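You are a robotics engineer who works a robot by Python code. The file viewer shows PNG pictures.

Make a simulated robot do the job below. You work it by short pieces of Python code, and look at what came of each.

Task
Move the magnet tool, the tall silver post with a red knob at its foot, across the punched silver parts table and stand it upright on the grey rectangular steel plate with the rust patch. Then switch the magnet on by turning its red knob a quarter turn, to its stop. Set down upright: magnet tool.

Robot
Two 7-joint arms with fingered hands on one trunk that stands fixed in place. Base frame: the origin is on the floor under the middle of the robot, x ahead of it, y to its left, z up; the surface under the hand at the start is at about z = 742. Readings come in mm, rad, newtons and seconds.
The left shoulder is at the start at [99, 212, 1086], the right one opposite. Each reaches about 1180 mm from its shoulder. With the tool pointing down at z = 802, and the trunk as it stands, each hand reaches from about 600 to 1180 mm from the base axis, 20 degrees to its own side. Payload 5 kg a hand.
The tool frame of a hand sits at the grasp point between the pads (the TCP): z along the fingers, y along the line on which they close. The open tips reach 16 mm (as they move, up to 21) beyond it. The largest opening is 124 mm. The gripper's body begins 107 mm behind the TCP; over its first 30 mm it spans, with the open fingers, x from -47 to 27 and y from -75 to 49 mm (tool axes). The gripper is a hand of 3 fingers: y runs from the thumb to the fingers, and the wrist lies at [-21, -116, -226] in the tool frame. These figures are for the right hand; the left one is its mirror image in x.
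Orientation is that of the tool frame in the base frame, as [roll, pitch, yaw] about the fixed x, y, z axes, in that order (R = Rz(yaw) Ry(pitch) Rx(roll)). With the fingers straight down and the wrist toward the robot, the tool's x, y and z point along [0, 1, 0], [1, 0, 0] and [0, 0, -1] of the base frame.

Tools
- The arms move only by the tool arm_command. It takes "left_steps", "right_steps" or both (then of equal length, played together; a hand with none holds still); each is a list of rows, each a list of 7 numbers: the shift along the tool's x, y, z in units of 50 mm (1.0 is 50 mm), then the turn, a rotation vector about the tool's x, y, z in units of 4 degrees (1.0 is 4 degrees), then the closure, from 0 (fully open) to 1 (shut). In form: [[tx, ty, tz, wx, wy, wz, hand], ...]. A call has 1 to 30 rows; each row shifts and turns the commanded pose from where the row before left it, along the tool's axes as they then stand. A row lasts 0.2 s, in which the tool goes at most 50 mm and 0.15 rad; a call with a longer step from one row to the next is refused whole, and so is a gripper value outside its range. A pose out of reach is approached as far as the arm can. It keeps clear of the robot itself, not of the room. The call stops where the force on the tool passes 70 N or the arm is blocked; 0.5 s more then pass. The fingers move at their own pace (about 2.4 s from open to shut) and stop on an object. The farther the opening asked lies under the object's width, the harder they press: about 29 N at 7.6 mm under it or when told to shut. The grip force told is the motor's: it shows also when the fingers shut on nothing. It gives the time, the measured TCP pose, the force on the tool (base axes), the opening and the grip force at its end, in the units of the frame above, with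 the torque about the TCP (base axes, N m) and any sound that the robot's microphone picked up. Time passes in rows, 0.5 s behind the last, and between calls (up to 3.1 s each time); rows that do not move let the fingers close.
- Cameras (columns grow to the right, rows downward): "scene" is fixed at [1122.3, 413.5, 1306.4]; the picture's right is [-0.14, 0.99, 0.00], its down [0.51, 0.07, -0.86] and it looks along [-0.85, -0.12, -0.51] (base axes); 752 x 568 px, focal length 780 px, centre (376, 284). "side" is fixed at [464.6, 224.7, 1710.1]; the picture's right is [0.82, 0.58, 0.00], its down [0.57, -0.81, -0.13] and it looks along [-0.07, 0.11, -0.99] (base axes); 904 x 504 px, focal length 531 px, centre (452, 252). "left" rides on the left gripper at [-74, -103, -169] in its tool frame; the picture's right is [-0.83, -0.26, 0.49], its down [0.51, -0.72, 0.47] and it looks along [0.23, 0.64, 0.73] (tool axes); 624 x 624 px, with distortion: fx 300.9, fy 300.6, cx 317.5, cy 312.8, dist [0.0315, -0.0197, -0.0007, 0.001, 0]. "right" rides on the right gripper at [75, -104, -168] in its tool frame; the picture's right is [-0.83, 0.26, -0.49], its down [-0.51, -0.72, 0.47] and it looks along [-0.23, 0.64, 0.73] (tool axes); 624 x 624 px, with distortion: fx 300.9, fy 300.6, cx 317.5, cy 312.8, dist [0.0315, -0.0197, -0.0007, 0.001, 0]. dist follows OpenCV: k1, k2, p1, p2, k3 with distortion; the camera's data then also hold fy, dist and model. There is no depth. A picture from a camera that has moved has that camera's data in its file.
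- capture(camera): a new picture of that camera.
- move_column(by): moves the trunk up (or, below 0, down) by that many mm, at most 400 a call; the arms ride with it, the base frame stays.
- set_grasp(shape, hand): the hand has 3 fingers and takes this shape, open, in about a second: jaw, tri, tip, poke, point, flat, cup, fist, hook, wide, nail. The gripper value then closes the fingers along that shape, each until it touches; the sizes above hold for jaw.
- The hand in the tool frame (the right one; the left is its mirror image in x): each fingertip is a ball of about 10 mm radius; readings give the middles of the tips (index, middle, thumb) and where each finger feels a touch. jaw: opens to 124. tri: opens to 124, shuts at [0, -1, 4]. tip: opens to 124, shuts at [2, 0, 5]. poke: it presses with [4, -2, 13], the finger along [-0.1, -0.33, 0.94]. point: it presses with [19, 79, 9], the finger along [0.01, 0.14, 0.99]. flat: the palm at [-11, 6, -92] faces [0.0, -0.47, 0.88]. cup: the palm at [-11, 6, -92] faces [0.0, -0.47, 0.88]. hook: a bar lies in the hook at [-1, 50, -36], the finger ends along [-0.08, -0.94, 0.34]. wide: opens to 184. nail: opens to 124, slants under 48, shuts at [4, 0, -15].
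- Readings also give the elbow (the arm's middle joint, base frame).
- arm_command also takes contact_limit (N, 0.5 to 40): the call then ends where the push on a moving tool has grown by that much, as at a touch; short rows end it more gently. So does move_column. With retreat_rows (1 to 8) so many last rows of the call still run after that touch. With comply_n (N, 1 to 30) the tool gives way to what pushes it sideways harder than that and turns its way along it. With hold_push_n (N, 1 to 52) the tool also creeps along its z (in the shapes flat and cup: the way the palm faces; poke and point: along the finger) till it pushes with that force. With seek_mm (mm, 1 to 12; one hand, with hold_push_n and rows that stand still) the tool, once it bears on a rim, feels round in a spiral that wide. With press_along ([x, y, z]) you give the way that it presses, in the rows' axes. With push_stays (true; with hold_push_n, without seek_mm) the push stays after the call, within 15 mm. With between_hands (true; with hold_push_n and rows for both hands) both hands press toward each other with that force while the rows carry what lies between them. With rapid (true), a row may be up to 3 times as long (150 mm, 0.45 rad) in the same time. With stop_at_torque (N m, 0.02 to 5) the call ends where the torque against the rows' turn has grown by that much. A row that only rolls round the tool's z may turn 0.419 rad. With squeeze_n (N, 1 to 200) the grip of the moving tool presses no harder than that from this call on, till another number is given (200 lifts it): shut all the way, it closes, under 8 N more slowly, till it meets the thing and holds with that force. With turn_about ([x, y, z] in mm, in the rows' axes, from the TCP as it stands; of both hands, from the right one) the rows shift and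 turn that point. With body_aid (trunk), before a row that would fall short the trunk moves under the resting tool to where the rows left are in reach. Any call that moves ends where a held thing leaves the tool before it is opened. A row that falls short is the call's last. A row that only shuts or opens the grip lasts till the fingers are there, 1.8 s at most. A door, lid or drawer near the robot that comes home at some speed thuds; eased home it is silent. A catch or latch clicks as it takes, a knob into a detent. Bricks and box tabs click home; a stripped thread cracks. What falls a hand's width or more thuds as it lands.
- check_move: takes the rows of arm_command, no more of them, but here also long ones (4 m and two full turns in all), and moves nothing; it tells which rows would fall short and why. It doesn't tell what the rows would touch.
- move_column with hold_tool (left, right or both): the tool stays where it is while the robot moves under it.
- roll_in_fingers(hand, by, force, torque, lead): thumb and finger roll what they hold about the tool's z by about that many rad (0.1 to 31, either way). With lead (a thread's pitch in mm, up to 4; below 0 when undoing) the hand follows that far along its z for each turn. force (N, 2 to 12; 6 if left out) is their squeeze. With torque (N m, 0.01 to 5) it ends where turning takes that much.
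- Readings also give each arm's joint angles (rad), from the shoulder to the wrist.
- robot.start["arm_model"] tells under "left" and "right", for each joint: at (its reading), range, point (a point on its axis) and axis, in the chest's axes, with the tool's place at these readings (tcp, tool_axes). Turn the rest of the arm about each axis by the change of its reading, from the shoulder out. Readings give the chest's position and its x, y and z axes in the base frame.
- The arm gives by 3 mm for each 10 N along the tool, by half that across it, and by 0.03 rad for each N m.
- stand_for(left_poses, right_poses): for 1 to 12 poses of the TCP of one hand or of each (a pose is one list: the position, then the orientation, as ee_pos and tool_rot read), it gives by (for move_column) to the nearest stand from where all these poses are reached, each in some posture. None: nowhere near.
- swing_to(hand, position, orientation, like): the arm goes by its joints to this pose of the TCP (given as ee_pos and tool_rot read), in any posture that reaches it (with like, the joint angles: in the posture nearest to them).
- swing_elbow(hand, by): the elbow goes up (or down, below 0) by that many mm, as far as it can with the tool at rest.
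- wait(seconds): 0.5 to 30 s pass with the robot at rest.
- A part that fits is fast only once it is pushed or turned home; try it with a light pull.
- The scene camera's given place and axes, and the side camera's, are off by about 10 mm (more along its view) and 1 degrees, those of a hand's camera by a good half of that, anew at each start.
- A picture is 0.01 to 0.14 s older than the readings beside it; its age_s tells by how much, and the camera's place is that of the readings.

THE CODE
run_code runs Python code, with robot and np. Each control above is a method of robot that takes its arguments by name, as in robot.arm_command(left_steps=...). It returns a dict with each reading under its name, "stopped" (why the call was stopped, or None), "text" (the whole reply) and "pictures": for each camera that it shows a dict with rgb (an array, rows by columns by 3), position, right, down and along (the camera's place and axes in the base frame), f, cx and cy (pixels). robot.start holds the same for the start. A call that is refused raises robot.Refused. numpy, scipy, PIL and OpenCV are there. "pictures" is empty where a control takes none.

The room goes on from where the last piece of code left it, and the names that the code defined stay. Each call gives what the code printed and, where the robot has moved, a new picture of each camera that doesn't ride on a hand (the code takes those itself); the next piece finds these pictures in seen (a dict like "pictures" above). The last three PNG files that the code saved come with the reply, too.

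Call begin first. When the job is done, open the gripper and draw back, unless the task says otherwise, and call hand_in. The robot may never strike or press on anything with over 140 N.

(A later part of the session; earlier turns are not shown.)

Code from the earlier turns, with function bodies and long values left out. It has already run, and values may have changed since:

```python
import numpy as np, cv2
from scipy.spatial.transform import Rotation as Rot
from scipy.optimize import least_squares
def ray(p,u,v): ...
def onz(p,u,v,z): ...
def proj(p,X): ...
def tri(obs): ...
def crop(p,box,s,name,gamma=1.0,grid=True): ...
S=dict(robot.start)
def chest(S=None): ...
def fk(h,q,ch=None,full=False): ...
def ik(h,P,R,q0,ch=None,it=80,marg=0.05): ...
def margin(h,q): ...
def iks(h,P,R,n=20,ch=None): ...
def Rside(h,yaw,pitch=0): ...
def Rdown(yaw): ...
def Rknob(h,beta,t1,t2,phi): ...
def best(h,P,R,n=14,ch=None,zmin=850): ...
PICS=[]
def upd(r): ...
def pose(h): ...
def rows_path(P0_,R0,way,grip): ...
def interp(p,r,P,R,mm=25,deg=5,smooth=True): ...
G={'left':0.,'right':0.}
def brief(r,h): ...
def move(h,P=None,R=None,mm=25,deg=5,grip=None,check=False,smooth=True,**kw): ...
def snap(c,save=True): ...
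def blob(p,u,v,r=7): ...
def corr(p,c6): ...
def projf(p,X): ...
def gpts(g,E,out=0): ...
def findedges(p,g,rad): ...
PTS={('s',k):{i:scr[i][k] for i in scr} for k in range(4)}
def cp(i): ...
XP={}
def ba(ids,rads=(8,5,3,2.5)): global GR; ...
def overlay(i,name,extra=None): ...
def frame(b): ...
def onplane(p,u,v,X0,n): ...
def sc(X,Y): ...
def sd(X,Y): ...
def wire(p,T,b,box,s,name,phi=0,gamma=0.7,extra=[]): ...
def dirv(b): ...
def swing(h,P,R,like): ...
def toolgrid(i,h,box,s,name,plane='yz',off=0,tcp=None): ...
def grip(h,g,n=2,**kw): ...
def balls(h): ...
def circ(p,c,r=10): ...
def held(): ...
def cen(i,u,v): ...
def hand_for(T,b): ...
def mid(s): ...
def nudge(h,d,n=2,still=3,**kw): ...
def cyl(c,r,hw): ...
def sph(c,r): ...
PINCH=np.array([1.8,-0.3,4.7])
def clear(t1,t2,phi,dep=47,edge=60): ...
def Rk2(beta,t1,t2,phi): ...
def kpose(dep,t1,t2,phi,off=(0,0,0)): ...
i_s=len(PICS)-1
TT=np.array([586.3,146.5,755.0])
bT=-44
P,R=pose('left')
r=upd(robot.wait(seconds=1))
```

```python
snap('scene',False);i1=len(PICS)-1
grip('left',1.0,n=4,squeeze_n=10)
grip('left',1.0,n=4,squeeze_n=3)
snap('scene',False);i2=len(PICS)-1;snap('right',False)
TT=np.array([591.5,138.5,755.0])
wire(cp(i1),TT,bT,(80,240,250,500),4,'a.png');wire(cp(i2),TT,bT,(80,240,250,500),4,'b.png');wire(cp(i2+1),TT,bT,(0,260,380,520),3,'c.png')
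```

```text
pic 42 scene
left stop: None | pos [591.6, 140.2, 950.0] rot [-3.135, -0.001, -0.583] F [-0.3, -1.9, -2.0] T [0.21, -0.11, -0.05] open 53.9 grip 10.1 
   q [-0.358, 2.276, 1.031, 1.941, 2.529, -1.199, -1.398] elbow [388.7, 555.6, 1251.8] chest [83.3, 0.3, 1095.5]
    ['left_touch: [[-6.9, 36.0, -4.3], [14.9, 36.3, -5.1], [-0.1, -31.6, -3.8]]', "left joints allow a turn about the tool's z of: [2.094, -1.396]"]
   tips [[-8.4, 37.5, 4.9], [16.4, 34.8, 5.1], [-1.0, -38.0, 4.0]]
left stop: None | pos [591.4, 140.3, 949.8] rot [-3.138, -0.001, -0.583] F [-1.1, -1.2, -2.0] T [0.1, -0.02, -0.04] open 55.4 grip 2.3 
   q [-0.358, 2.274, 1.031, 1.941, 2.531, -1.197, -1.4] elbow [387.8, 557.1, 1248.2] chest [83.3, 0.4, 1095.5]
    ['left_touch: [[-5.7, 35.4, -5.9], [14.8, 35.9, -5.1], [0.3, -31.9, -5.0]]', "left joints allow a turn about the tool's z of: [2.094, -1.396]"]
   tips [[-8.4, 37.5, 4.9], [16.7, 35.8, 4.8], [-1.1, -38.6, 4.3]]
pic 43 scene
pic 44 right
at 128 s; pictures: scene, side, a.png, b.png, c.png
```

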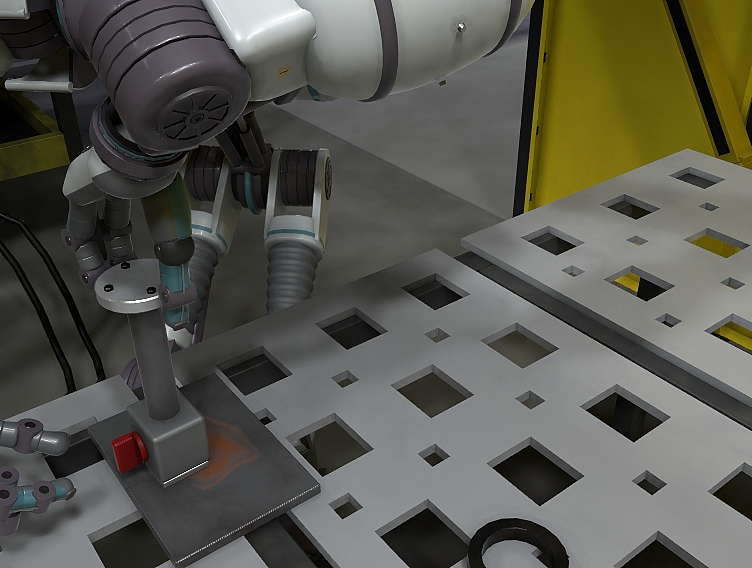

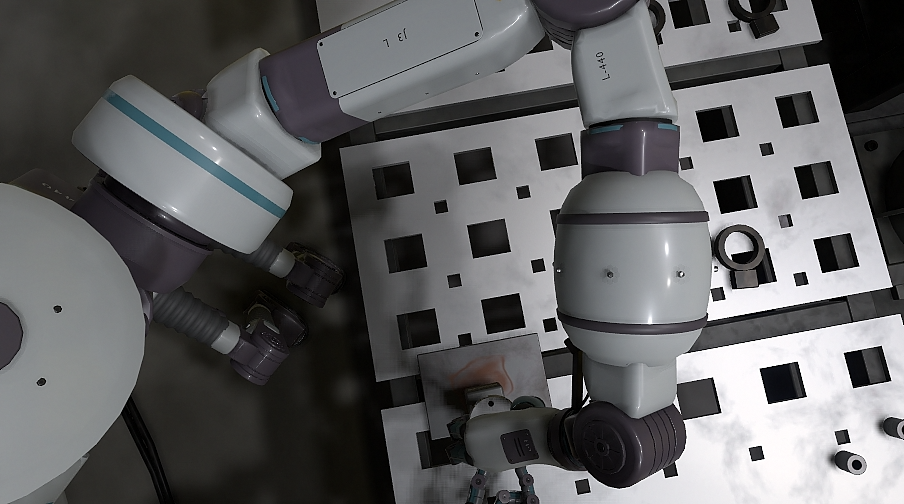

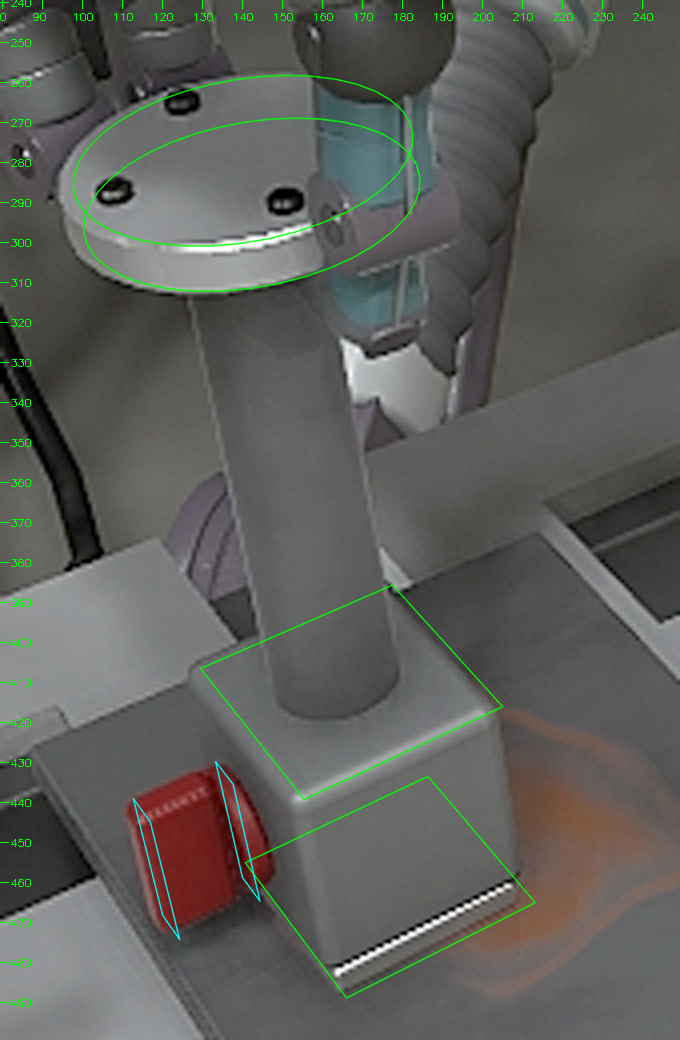

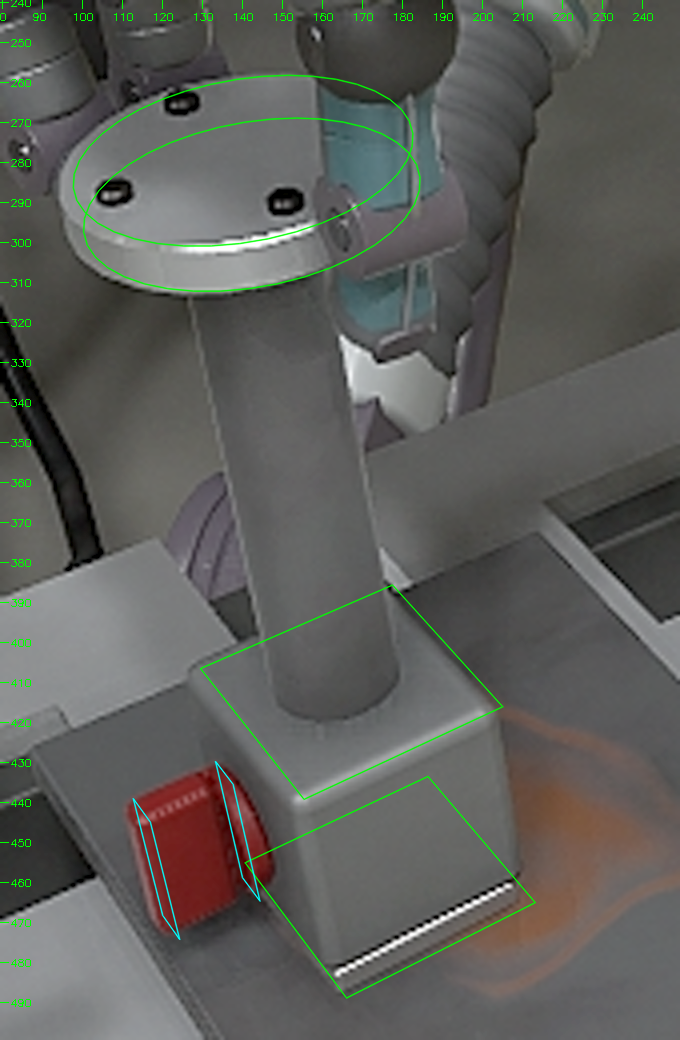

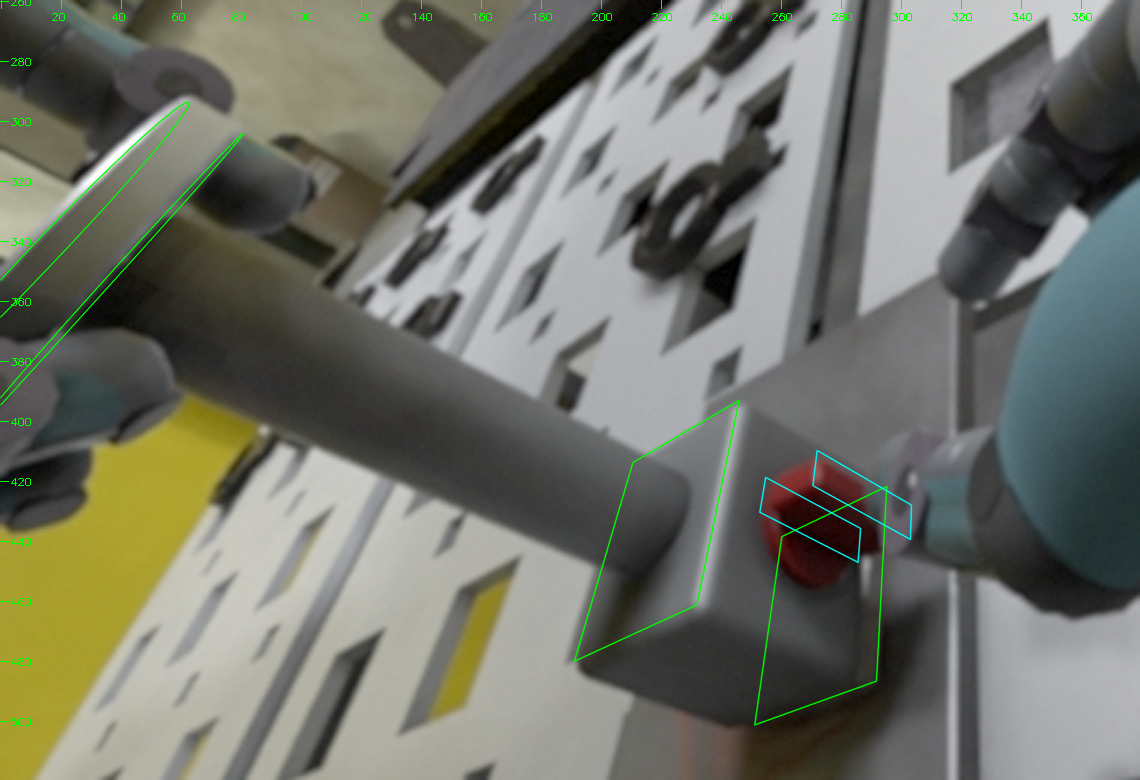

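```python
grip('left',0.37,n=4)
r=upd(robot.wait(seconds=1));brief(r,'left')
snap('scene',False);i1=len(PICS)-1;snap('left',False);snap('right',False)
crop(PICS[i1],(85,250,185,320),10,'a.png',0.8);crop(PICS[i1+1],(270,300,450,480),5,'b.png',0.7)
```

```text
left stop: None | pos [591.4, 140.6, 951.6] rot [3.141, -0.004, -0.58] F [-0.4, -0.5, -0.3] T [0.01, 0.02, -0.01] open 82.2 grip 0.1 
   q [-0.356, 2.271, 1.035, 1.939, 2.536, -1.203, -1.401] elbow [385.1, 555.4, 1250.5] chest [83.3, 0.6, 1095.5]
    ["left joints allow a turn about the tool's z of: [1.92, -1.396]"]
   tips [[-9.1, 49.2, 5.6], [15.0, 48.8, 5.2], [-0.3, -50.5, 4.3]]
left stop: None | pos [591.4, 140.6, 951.7] rot [3.141, -0.004, -0.58] F [-0.2, -0.7, -0.3] T [0.01, 0.02, 0.02] open 82.2 grip 0.0 
   q [-0.356, 2.271, 1.035, 1.939, 2.536, -1.201, -1.401] elbow [385.1, 555.4, 1250.5] chest [83.2, 0.5, 1095.5]
pic 45 scene
pic 46 left
pic 47 right
at 137 s; pictures: scene, side, a.png, b.png
```

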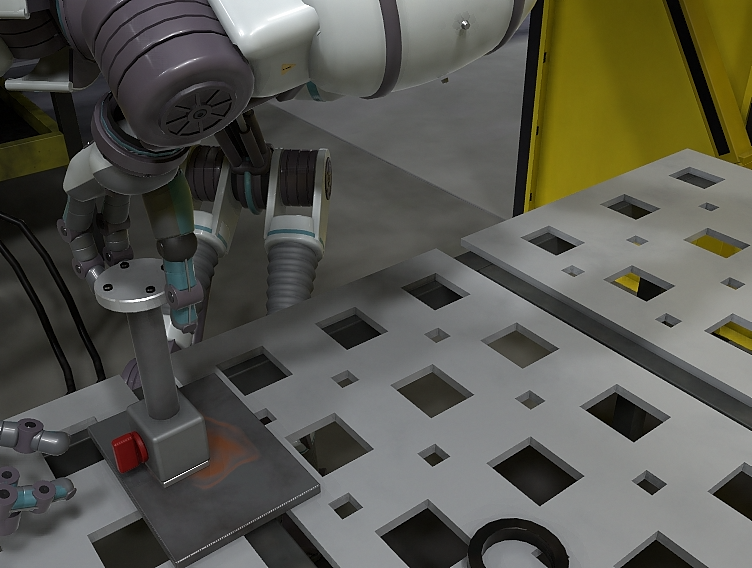

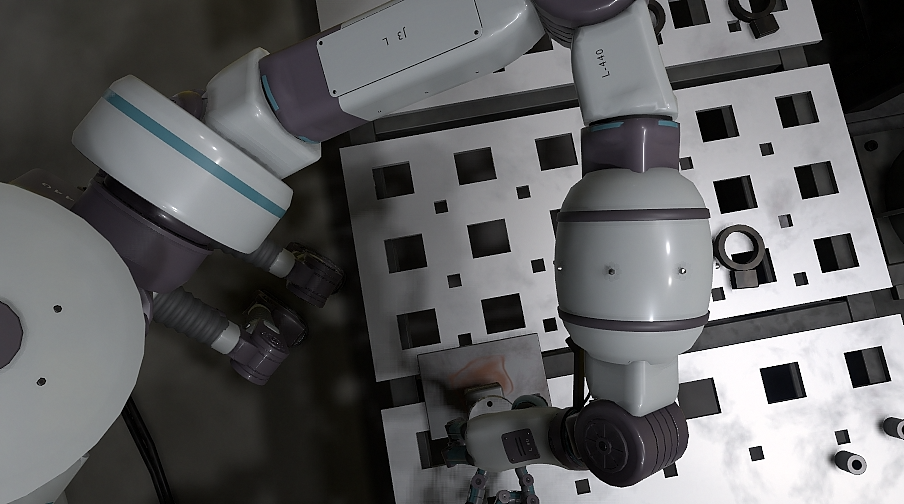

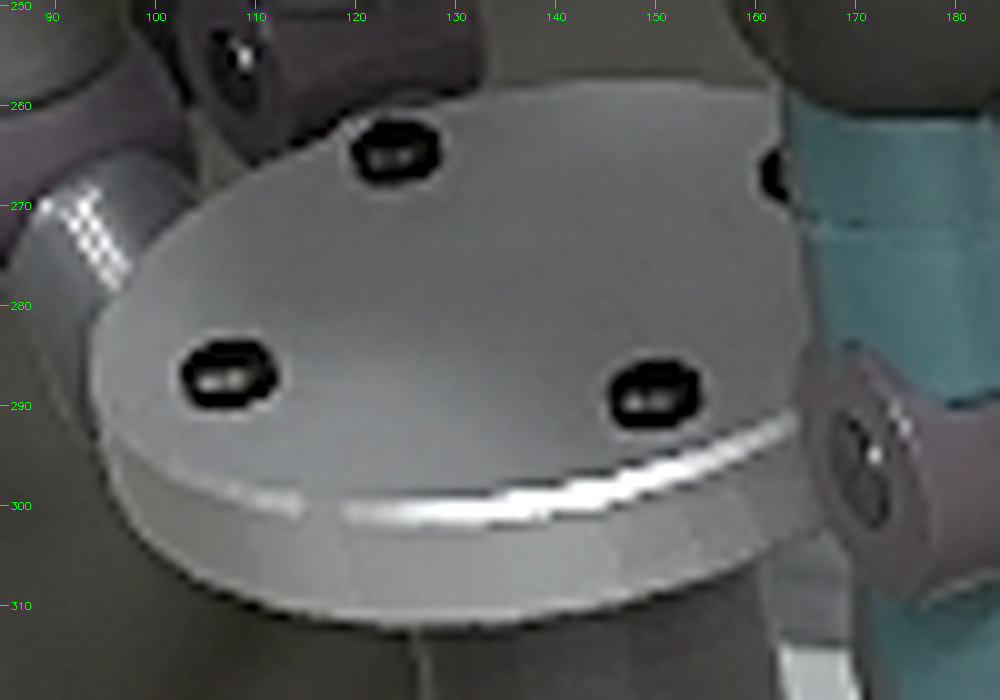

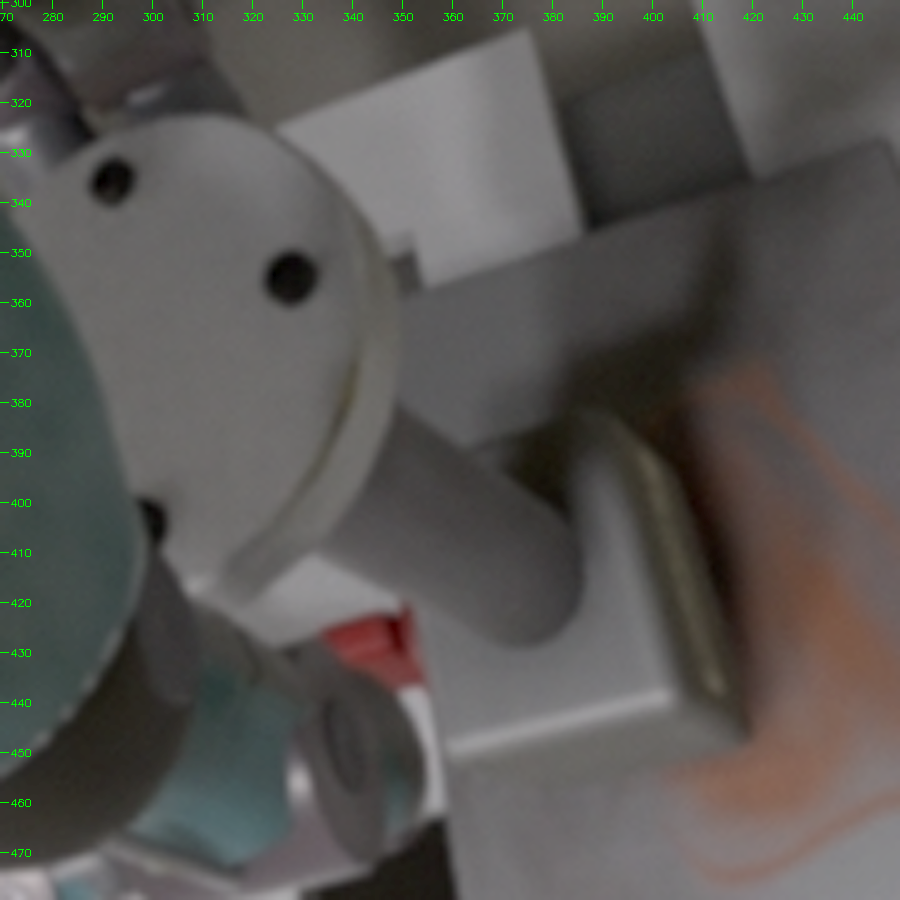

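```python
obs=[(45,0,(107.3,286.9)),(45,90,(150.0,289.0)),(45,270,(124.0,264.8)),(46,270,(291.6,335.5)),(46,180,(327.5,354.7))]
def f(x):return np.concatenate([projf(cp(i),np.array([x[0],x[1],x[2]])+25.9*dirv(x[3]+an))[0]-uv for i,an,uv in obs])
o=least_squares(f,[591,138,967,-44]);print(o.x,o.fun)
TT=np.array([o.x[0],o.x[1],755.0]);bT=o.x[3];print('edge',(XP['C']-TT)@dirv(-45))
t1,t2=15,14
for phi in(4,70,90,110):print('  ',phi,clear(t1,t2,phi,dep=46,edge=(XP['C']-TT)@dirv(-45)))
move('right',*kpose(75,t1,t2,4),mm=6,grip=0.8,contact_limit=4)
print(kpose(75,t1,t2,4)[0],S['right_fingertips'])
snap('right',False);snap('scene',False);n=len(PICS)
wire(cp(n-1),TT,bT,(0,390,220,530),5,'a.png',extra=[circ(cp(n-1),c,9) for c in balls('right')])
wire(cp(n-2),TT,bT,(180,310,380,490),5,'b.png',extra=[circ(cp(n-2),c,9) for c in balls('right')])
p,r_=pose('right')
way=[kpose(46,t1,t2,4)]+[kpose(46,t1,t2,ph) for ph in range(8,113,4)]
print(robot.check_move(right_steps=rows_path(p,r_,way,0.8))['text'])
```

```text
[592.39 135.82 967.33 -43.18] [ 0.08  0.07  0.04 -0.02  0.08  0.07  0.05 -0.1  -0.21  0.01]
edge 50.309222696407666
   4 {'iDIP': 30.1, 'iPIP': 51.9, 'mPIP': 29.2, 'MCP': 41.3, 'palm': 34.5, 'wrist': 39.0}
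   70 {'iDIP': 10.7, 'iPIP': 14.6, 'mPIP': 5.3, 'MCP': 23.9, 'palm': 30.9, 'wrist': 157.9}
   90 {'iDIP': 6.7, 'iPIP': 9.0, 'mPIP': 7.2, 'MCP': 19.6, 'palm': 33.4, 'wrist': 163.2}
   110 {'iDIP': 5.4, 'iPIP': 2.9, 'mPIP': 9.0, 'MCP': 8.7, 'palm': 38.0, 'wrist': 128.9}
right stop: None | pos [650.4, 79.5, 791.3] rot [-2.903, -1.277, 1.912] F [0.0, -0.4, -0.2] T [-0.05, 0.01, -0.04] open 22.5 grip 0.0 
   q [1.597, 0.766, -1.292, 1.806, 2.246, -0.532, 0.243] elbow [410.1, -518.0, 879.6] chest [83.2, 0.6, 1095.5]
    ["right joints allow a turn about the tool's z of: [3.142, -2.967]"]
[650.02  80.43 791.04] [[2.6, 24.0, 6.3], [-12.7, -5.0, -57.0], [0.1, -23.0, 4.2]]
pic 48 right
pic 49 scene
every row is in reach
right fingertips at the last pose, as now bent (base frame): [[623.0, 97.0, 770.0], [677.0, 72.0, 809.0], [628.0, 114.0, 813.0]]
at 140 s; pictures: scene, side, a.png, b.png
```

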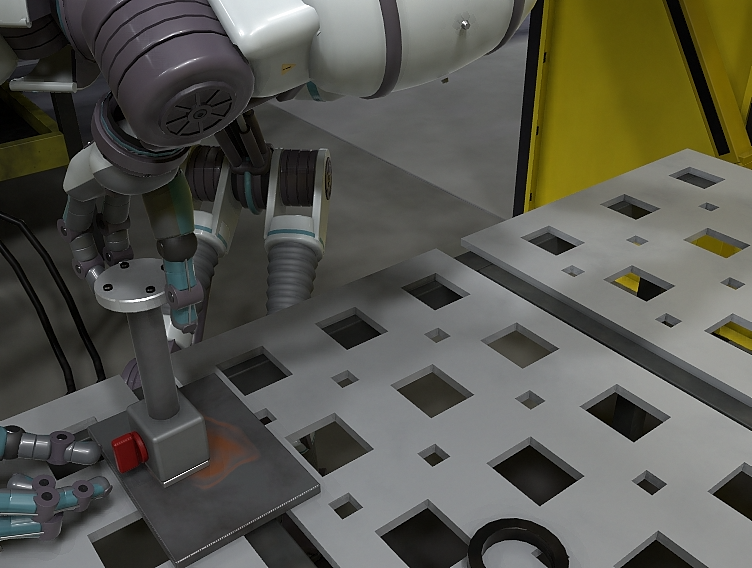

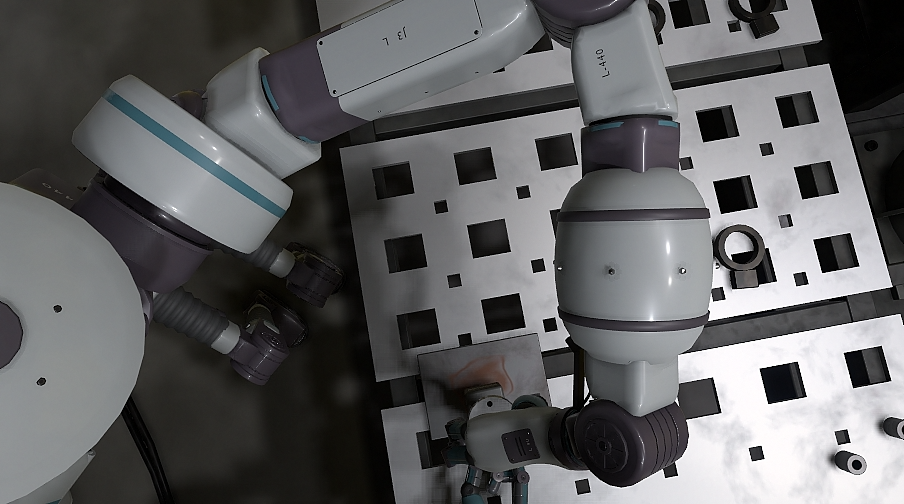

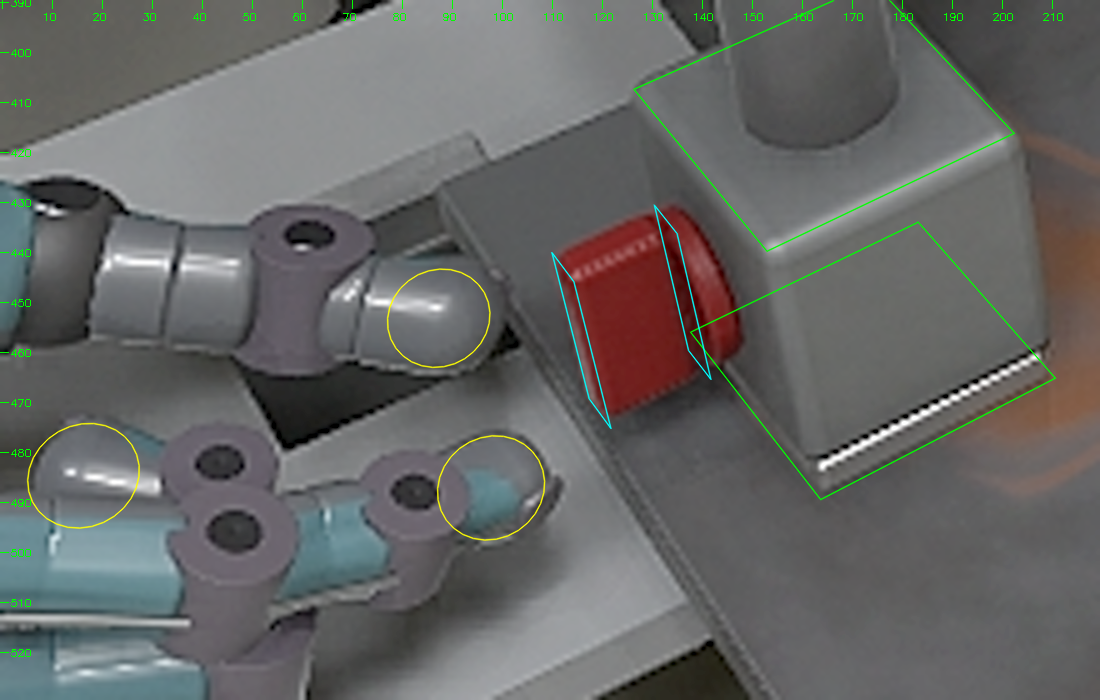

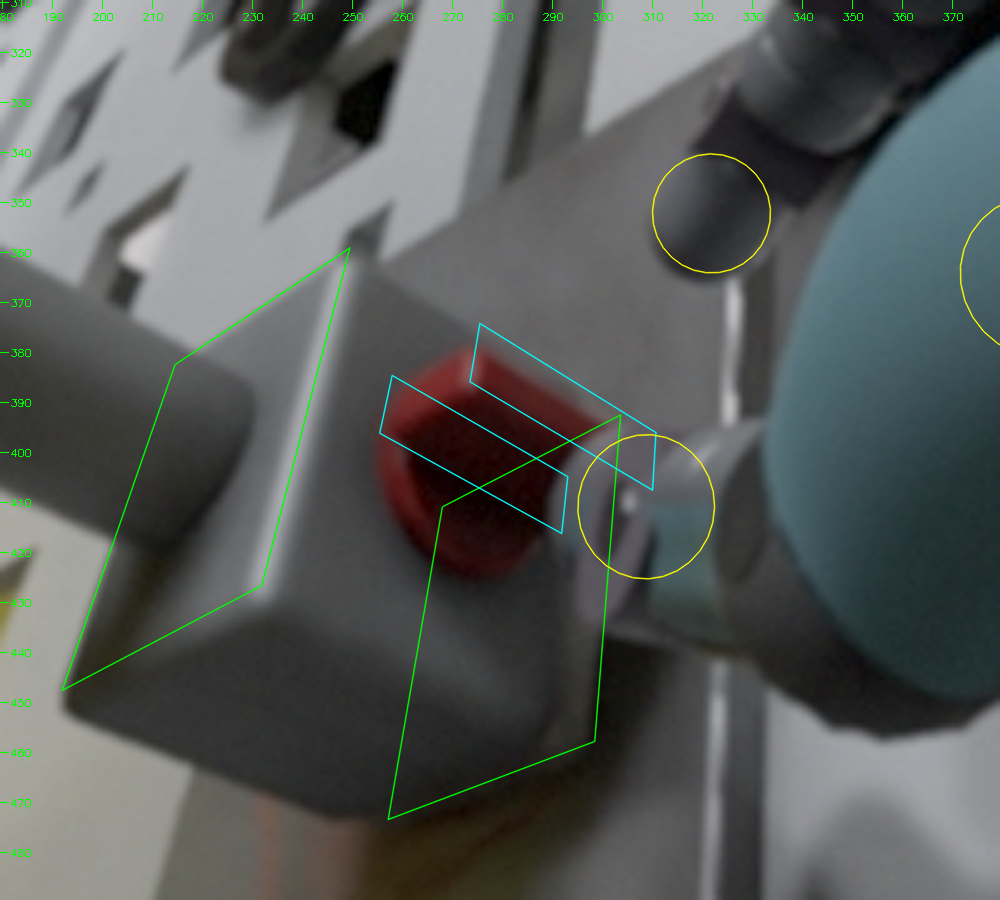

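```python
TT=TT+np.array([-0.6,-0.6,0.4]);bT=-43.8
def kinfo():
    P,R=pose('right');F=frame(bT);K=TT+[0,0,36.5]
    print('  tips in knob frame (depth,right,up): index',F.T@(P+R@np.array(S['right_fingertips'][0])-K),'thumb',F.T@(P+R@np.array(S['right_fingertips'][2])-K),'pinch',F.T@(P+R@PINCH-K))
    if S.get('right_touch') is not None and 'right_touch' in S['text']:
        print('  touch',[None if t is None else F.T@(P+R@np.array(t)-K) for t in S['right_touch']])
    w=Rot.from_matrix(R@Rk2(bT,t1,t2,0).T).as_rotvec()
    print('  phi',np.degrees(-w@dirv(bT)).round(1),'F',F.T@np.array(S['right_force']),'T about knob axis (cw +)',round(float(-(np.array(S['right_torque'])+np.cross(P-K,S['right_force'])/1000)@dirv(bT)),3),'left F',S['left_force'])
grip('right',0.85,n=2)
move('right',*kpose(60,t1,t2,4),mm=3,contact_limit=2.5);kinfo()
move('right',*kpose(45,t1,t2,4),mm=1,smooth=False,contact_limit=2.5);kinfo()
r=upd(robot.wait(seconds=1));kinfo()
def look(phi=0):
    snap('right',False);snap('scene',False);n=len(PICS)
    wire(cp(n-1),TT,bT,(0,390,220,550),5,'a.png',phi=phi,extra=[circ(cp(n-1),c,9) for c in balls('right')])
    wire(cp(n-2),TT,bT,(190,280,390,470),5,'b.png',phi=phi,extra=[circ(cp(n-2),c,9) for c in balls('right')])
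look()
```

```text
right stop: None | pos [650.5, 79.3, 791.3] rot [-2.903, -1.277, 1.912] F [-0.4, 0.5, 0.7] T [-0.03, 0.0, -0.02] open 21.1 grip 0.0 
   q [1.597, 0.766, -1.292, 1.806, 2.246, -0.532, 0.244] elbow [410.1, -518.0, 879.6] chest [83.2, 0.5, 1095.5]
    ["right joints allow a turn about the tool's z of: [3.142, -2.967]"]
   tips [[2.3, 19.1, 5.4], [-12.8, -3.5, -56.5], [0.0, -20.3, 2.9]]
right stop: None | pos [637.2, 91.4, 791.1] rot [-2.914, -1.286, 1.921] F [0.9, 0.2, 0.6] T [0.0, 0.0, 0.0] open 21.0 grip 0.1 
   q [1.59, 0.764, -1.304, 1.838, 2.225, -0.499, 0.265] elbow [406.5, -519.4, 875.8] chest [83.2, 0.5, 1095.5]
    ["right joints allow a turn about the tool's z of: [3.142, -3.142]"]
  tips in knob frame (depth,right,up): index [61.94 19.74 -1.28] thumb [ 55.62 -19.28  -0.31] pinch [58.17  0.72 -0.34]
  phi 3.7 F [0.51 0.77 0.6 ] T about knob axis (cw +) -0.0 left F [0.0, 0.0, -1.4]
right stop: None | pos [626.0, 98.9, 791.4] rot [-2.883, -1.287, 1.882] F [0.3, -0.8, 0.0] T [0.04, 0.01, 0.0] open 21.0 grip 0.1 
   q [1.609, 0.768, -1.34, 1.869, 2.208, -0.454, 0.298] elbow [410.7, -520.0, 884.0] chest [83.2, 0.5, 1095.6]
    ['right_touch: [-, -, [2.1, -16.9, 12.8]]', "right joints allow a turn about the tool's z of: [3.142, -3.142]"]
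  tips in knob frame (depth,right,up): index [48.85 17.41 -1.12] thumb [ 42.17 -21.55   0.17] pinch [44.91 -1.57 -0.02]
  touch [None, None, array([ 33.19, -15.84,  -0.74])]
  phi 4.2 F [ 0.77 -0.37  0.  ] T about knob axis (cw +) -0.022 left F [0.0, 0.2, 0.5]
  tips in knob frame (depth,right,up): index [49.22 17.34 -1.  ] thumb [ 41.45 -21.25   0.17] pinch [45.26 -1.64  0.1 ]
  touch [None, None, array([ 33.63, -15.65,  -1.11])]
  phi 4.1 F [ 0.84 -0.3  -0.1 ] T about knob axis (cw +) -0.043 left F [0.6, 0.3, 0.2]
pic 50 right
pic 51 scene
at 147 s; pictures: scene, side, a.png, b.png
```

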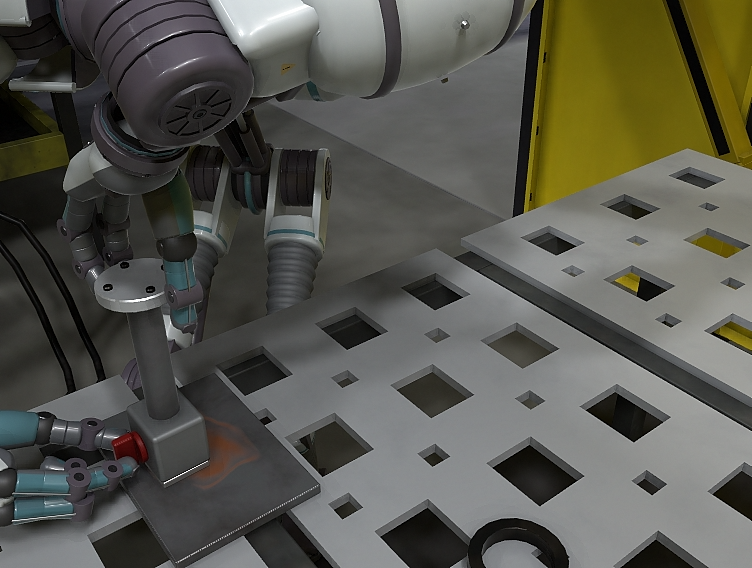

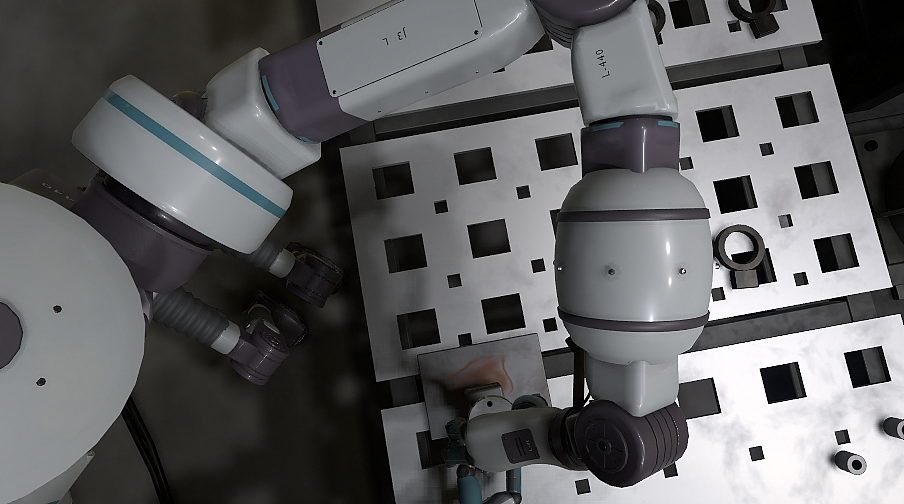

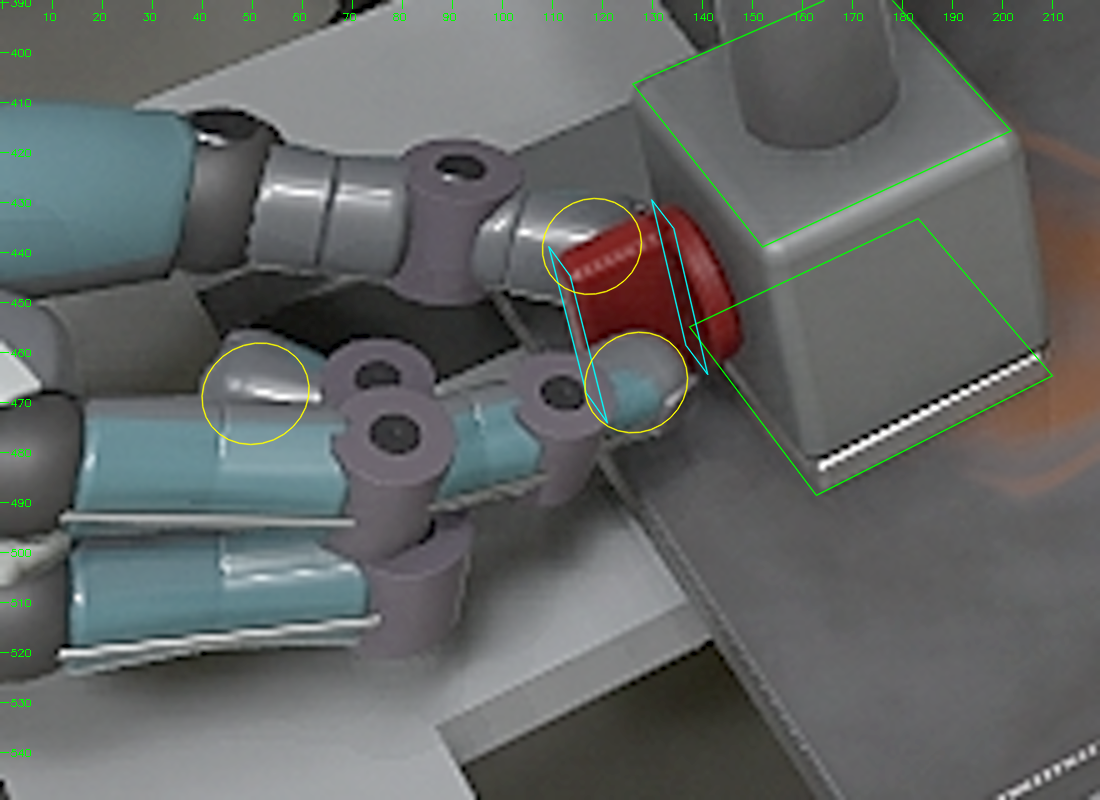

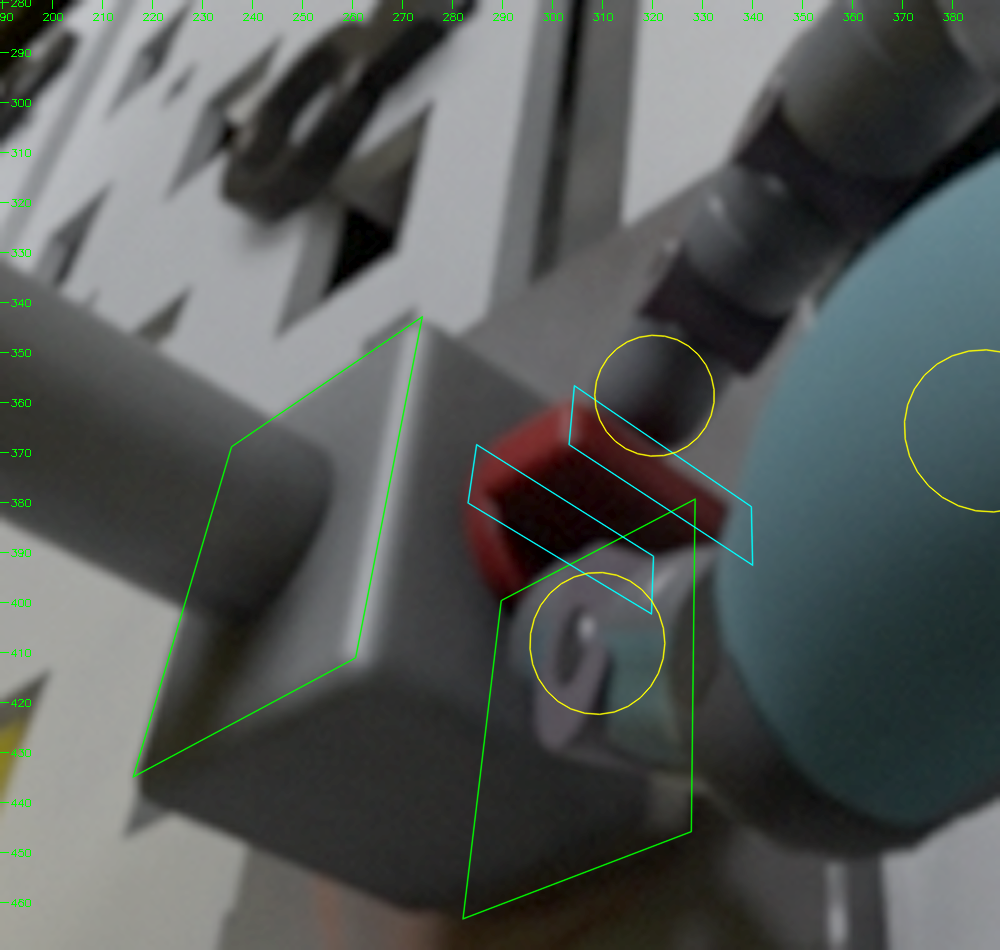

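```python
F_=frame(bT)
r=nudge('right',F_@np.array([0.4,0.8,0.3]),n=1,still=2);kinfo()
grip('right',1.0,n=4,squeeze_n=4);kinfo()
r=upd(robot.wait(seconds=1));kinfo()
look()
```

```text
tips in knob frame (depth,right,up): index [50.23 18.3  -0.5 ] thumb [ 42.91 -20.3    0.58] pinch [46.27 -0.68  0.6 ]
  touch [None, None, array([ 33.99, -16.23,   0.06])]
  phi 4.1 F [-0.36 -0.35 -0.2 ] T about knob axis (cw +) -0.007 left F [-0.6, 0.2, -0.1]
right stop: None | pos [627.9, 98.2, 792.0] rot [-2.877, -1.29, 1.878] F [1.1, -2.4, -1.0] T [0.01, 0.01, 0.08] open 8.1 grip 4.4 
   q [1.611, 0.766, -1.339, 1.866, 2.21, -0.459, 0.298] elbow [410.6, -521.2, 881.6] chest [83.3, 0.4, 1095.6]
    ['right_touch: [[1.8, 6.4, 3.1], -, [2.1, -17.8, 14.9]]', "right joints allow a turn about the tool's z of: [3.142, -3.142]"]
   tips [[3.9, 12.2, 5.5], [-12.9, -4.3, -63.7], [-0.5, -14.6, 2.7]]
  tips in knob frame (depth,right,up): index [48.52 11.78  1.49] thumb [ 45.75 -15.34  -0.04] pinch [46.76 -0.77  0.59]
  touch [array([49.88,  5.37,  0.54]), None, array([ 32.88, -15.48,  -0.58])]
  phi 4.2 F [ 2.46 -0.97 -1.  ] T about knob axis (cw +) -0.002 left F [-0.2, 0.4, 0.8]
  tips in knob frame (depth,right,up): index [48.52 11.78  1.49] thumb [ 45.75 -15.34  -0.04] pinch [46.76 -0.77  0.59]
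  touch [array([48.59,  5.36,  0.21]), None, array([ 33.64, -15.68,  -0.77])]
  phi 4.2 F [ 1.26 -0.59  0.2 ] T about knob axis (cw +) -0.007 left F [-0.2, 0.0, 0.2]
pic 52 right
pic 53 scene
at 150 s; pictures: scene, side, a.png, b.png
```

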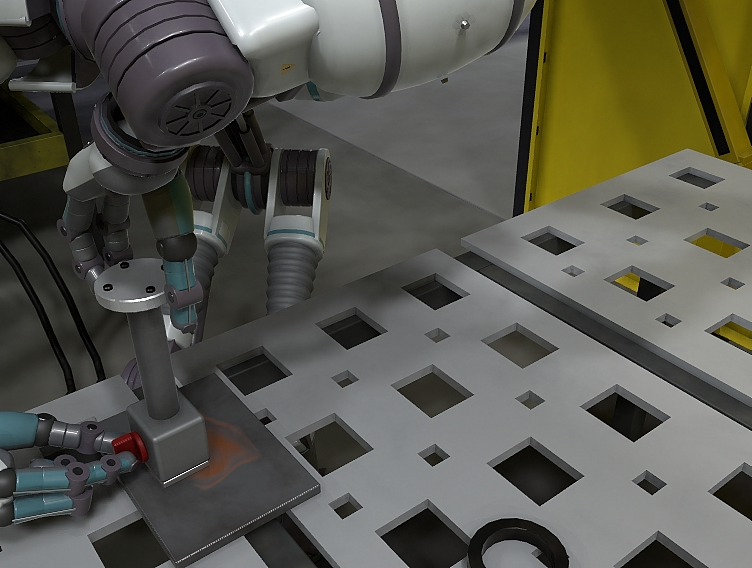

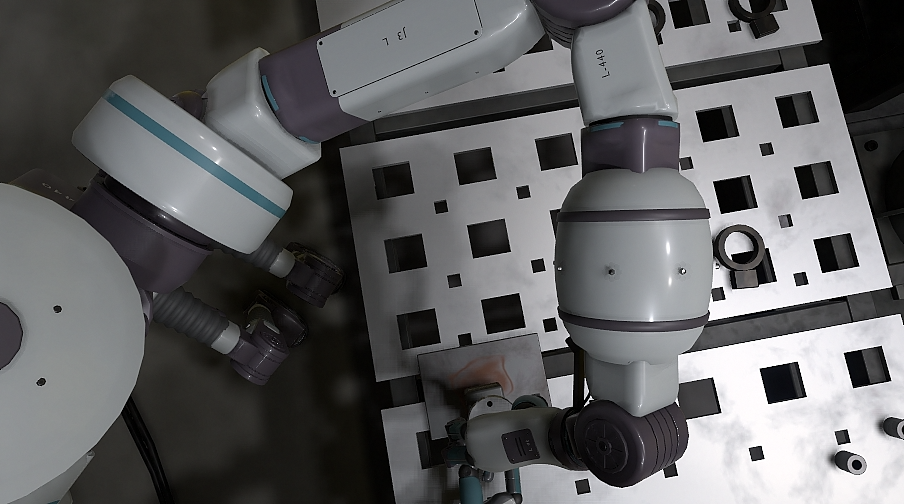

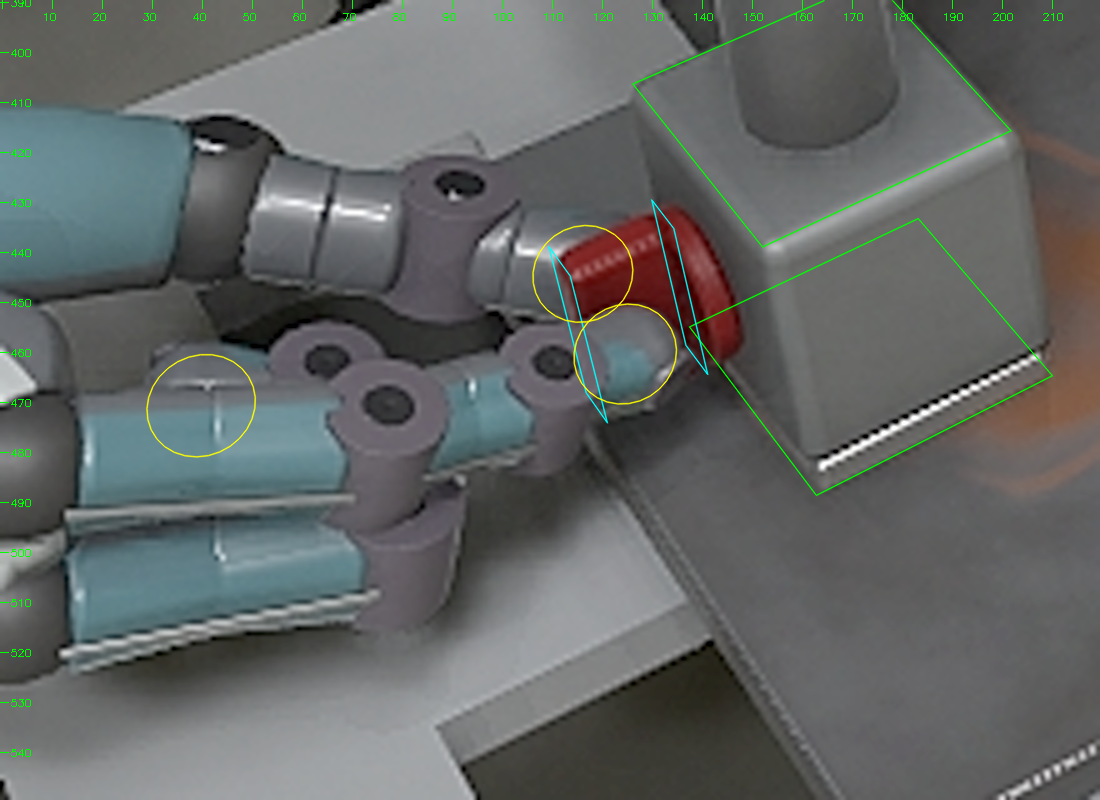

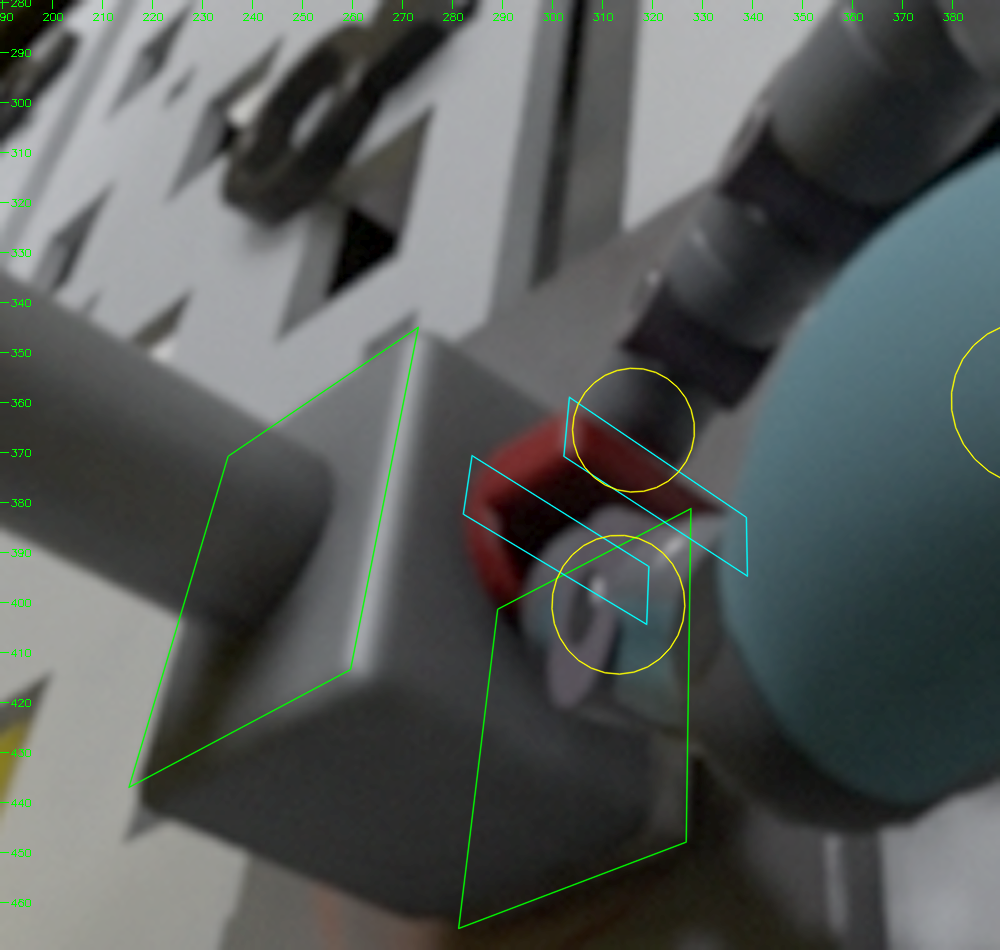

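```python
grip('right',1.0,n=3,squeeze_n=15);kinfo()
def turn(dphi,step=2,still=3,off=(0,0,0),**kw):
    P,R=pose('right');K=TT+[0,0,36.5]+np.array(off);n=int(np.ceil(abs(dphi)/step));way=[]
    for k in range(1,n+1):
        Q=Rot.from_rotvec(-dirv(bT)*np.radians(dphi*k/n)).as_matrix();way.append((K+Q@(P-K),Q@R))
    rows=rows_path(P,R,way,G['right'])+[[0,0,0,0,0,0,G['right']]]*still
    r=upd(robot.arm_command(right_steps=rows,**kw));brief(r,'right');kinfo();return r
turn(10,step=1,stop_at_torque=0.25)
turn(8,step=1,stop_at_torque=0.2) if S['stopped'] is None and np.linalg.norm(S['right_torque'])<0.2 else None
look(15)
```

```text
right stop: None | pos [629.6, 98.7, 793.1] rot [-2.882, -1.288, 1.88] F [2.2, -2.7, 0.6] T [0.01, 0.04, 0.14] open 6.0 grip 11.4 
   q [1.613, 0.768, -1.34, 1.866, 2.208, -0.456, 0.304] elbow [408.5, -519.6, 884.9] chest [83.3, 0.2, 1095.6]
    ['right_touch: [[1.9, 4.9, 3.8], -, [0.7, -18.1, 15.7]]', "right joints allow a turn about the tool's z of: [3.142, -3.142]"]
   tips [[3.0, 12.9, 4.6], [-13.2, -2.2, -71.3], [0.0, -14.8, 3.6]]
  tips in knob frame (depth,right,up): index [50.67 13.68  1.92] thumb [ 45.58 -13.72   1.29] pinch [47.64  0.78  1.68]
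  touch [array([49.73,  5.63,  1.65]), None, array([ 33.25, -14.19,  -1.07])]
  phi 4.2 F [ 3.46 -0.43  0.6 ] T about knob axis (cw +) 0.02 left F [-0.8, 0.1, 0.5]
right stop: None | pos [629.2, 99.1, 792.7] rot [-2.469, -1.181, 1.495] F [1.6, 1.2, 2.0] T [-0.02, -0.05, 0.16] open 6.6 grip 14.3 
   q [1.778, 0.77, -1.496, 1.871, 2.143, -0.48, 0.543] elbow [437.8, -520.2, 932.0] chest [83.3, 0.5, 1095.2]
    ['right_touch: [[1.6, 5.2, 4.5], -, [-1.4, -16.5, 14.6]]', "right joints allow a turn about the tool's z of: [2.967, -3.316]"]
  tips in knob frame (depth,right,up): index [48.99 12.17  1.29] thumb [ 46.38 -12.95   2.19] pinch [47.07  0.83  1.14]
  touch [array([48.62,  5.92, -0.29]), None, array([ 34.68, -13.76,  -0.93])]
  phi 14.0 F [0.32 1.97 2.  ] T about knob axis (cw +) -0.018 left F [-0.1, 0.4, -0.1]
right stop: None | pos [628.7, 99.2, 794.5] rot [-2.293, -1.063, 1.329] F [-0.2, 0.0, -0.5] T [0.08, -0.11, 0.16] open 7.2 grip 15.4 
   q [1.902, 0.756, -1.604, 1.871, 2.098, -0.517, 0.73] elbow [452.6, -514.5, 971.0] chest [83.4, 0.5, 1095.5]
    ['right_touch: [[-0.2, 4.8, 4.4], -, [1.6, -14.1, 12.6]]', "right joints allow a turn about the tool's z of: [2.793, -3.316]"]
  tips in knob frame (depth,right,up): index [48.38 11.54 -0.18] thumb [ 45.67 -14.55   5.59] pinch [46.65  0.63  2.77]
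  touch [array([48.67,  4.33, -0.74]), None, array([ 35.9 , -10.85,   5.09])]
  phi 22.0 F [-0.14 -0.14 -0.5 ] T about knob axis (cw +) -0.134 left F [1.2, 0.1, -0.9]
pic 54 right
pic 55 scene
at 157 s; pictures: scene, side, a.png, b.png
```

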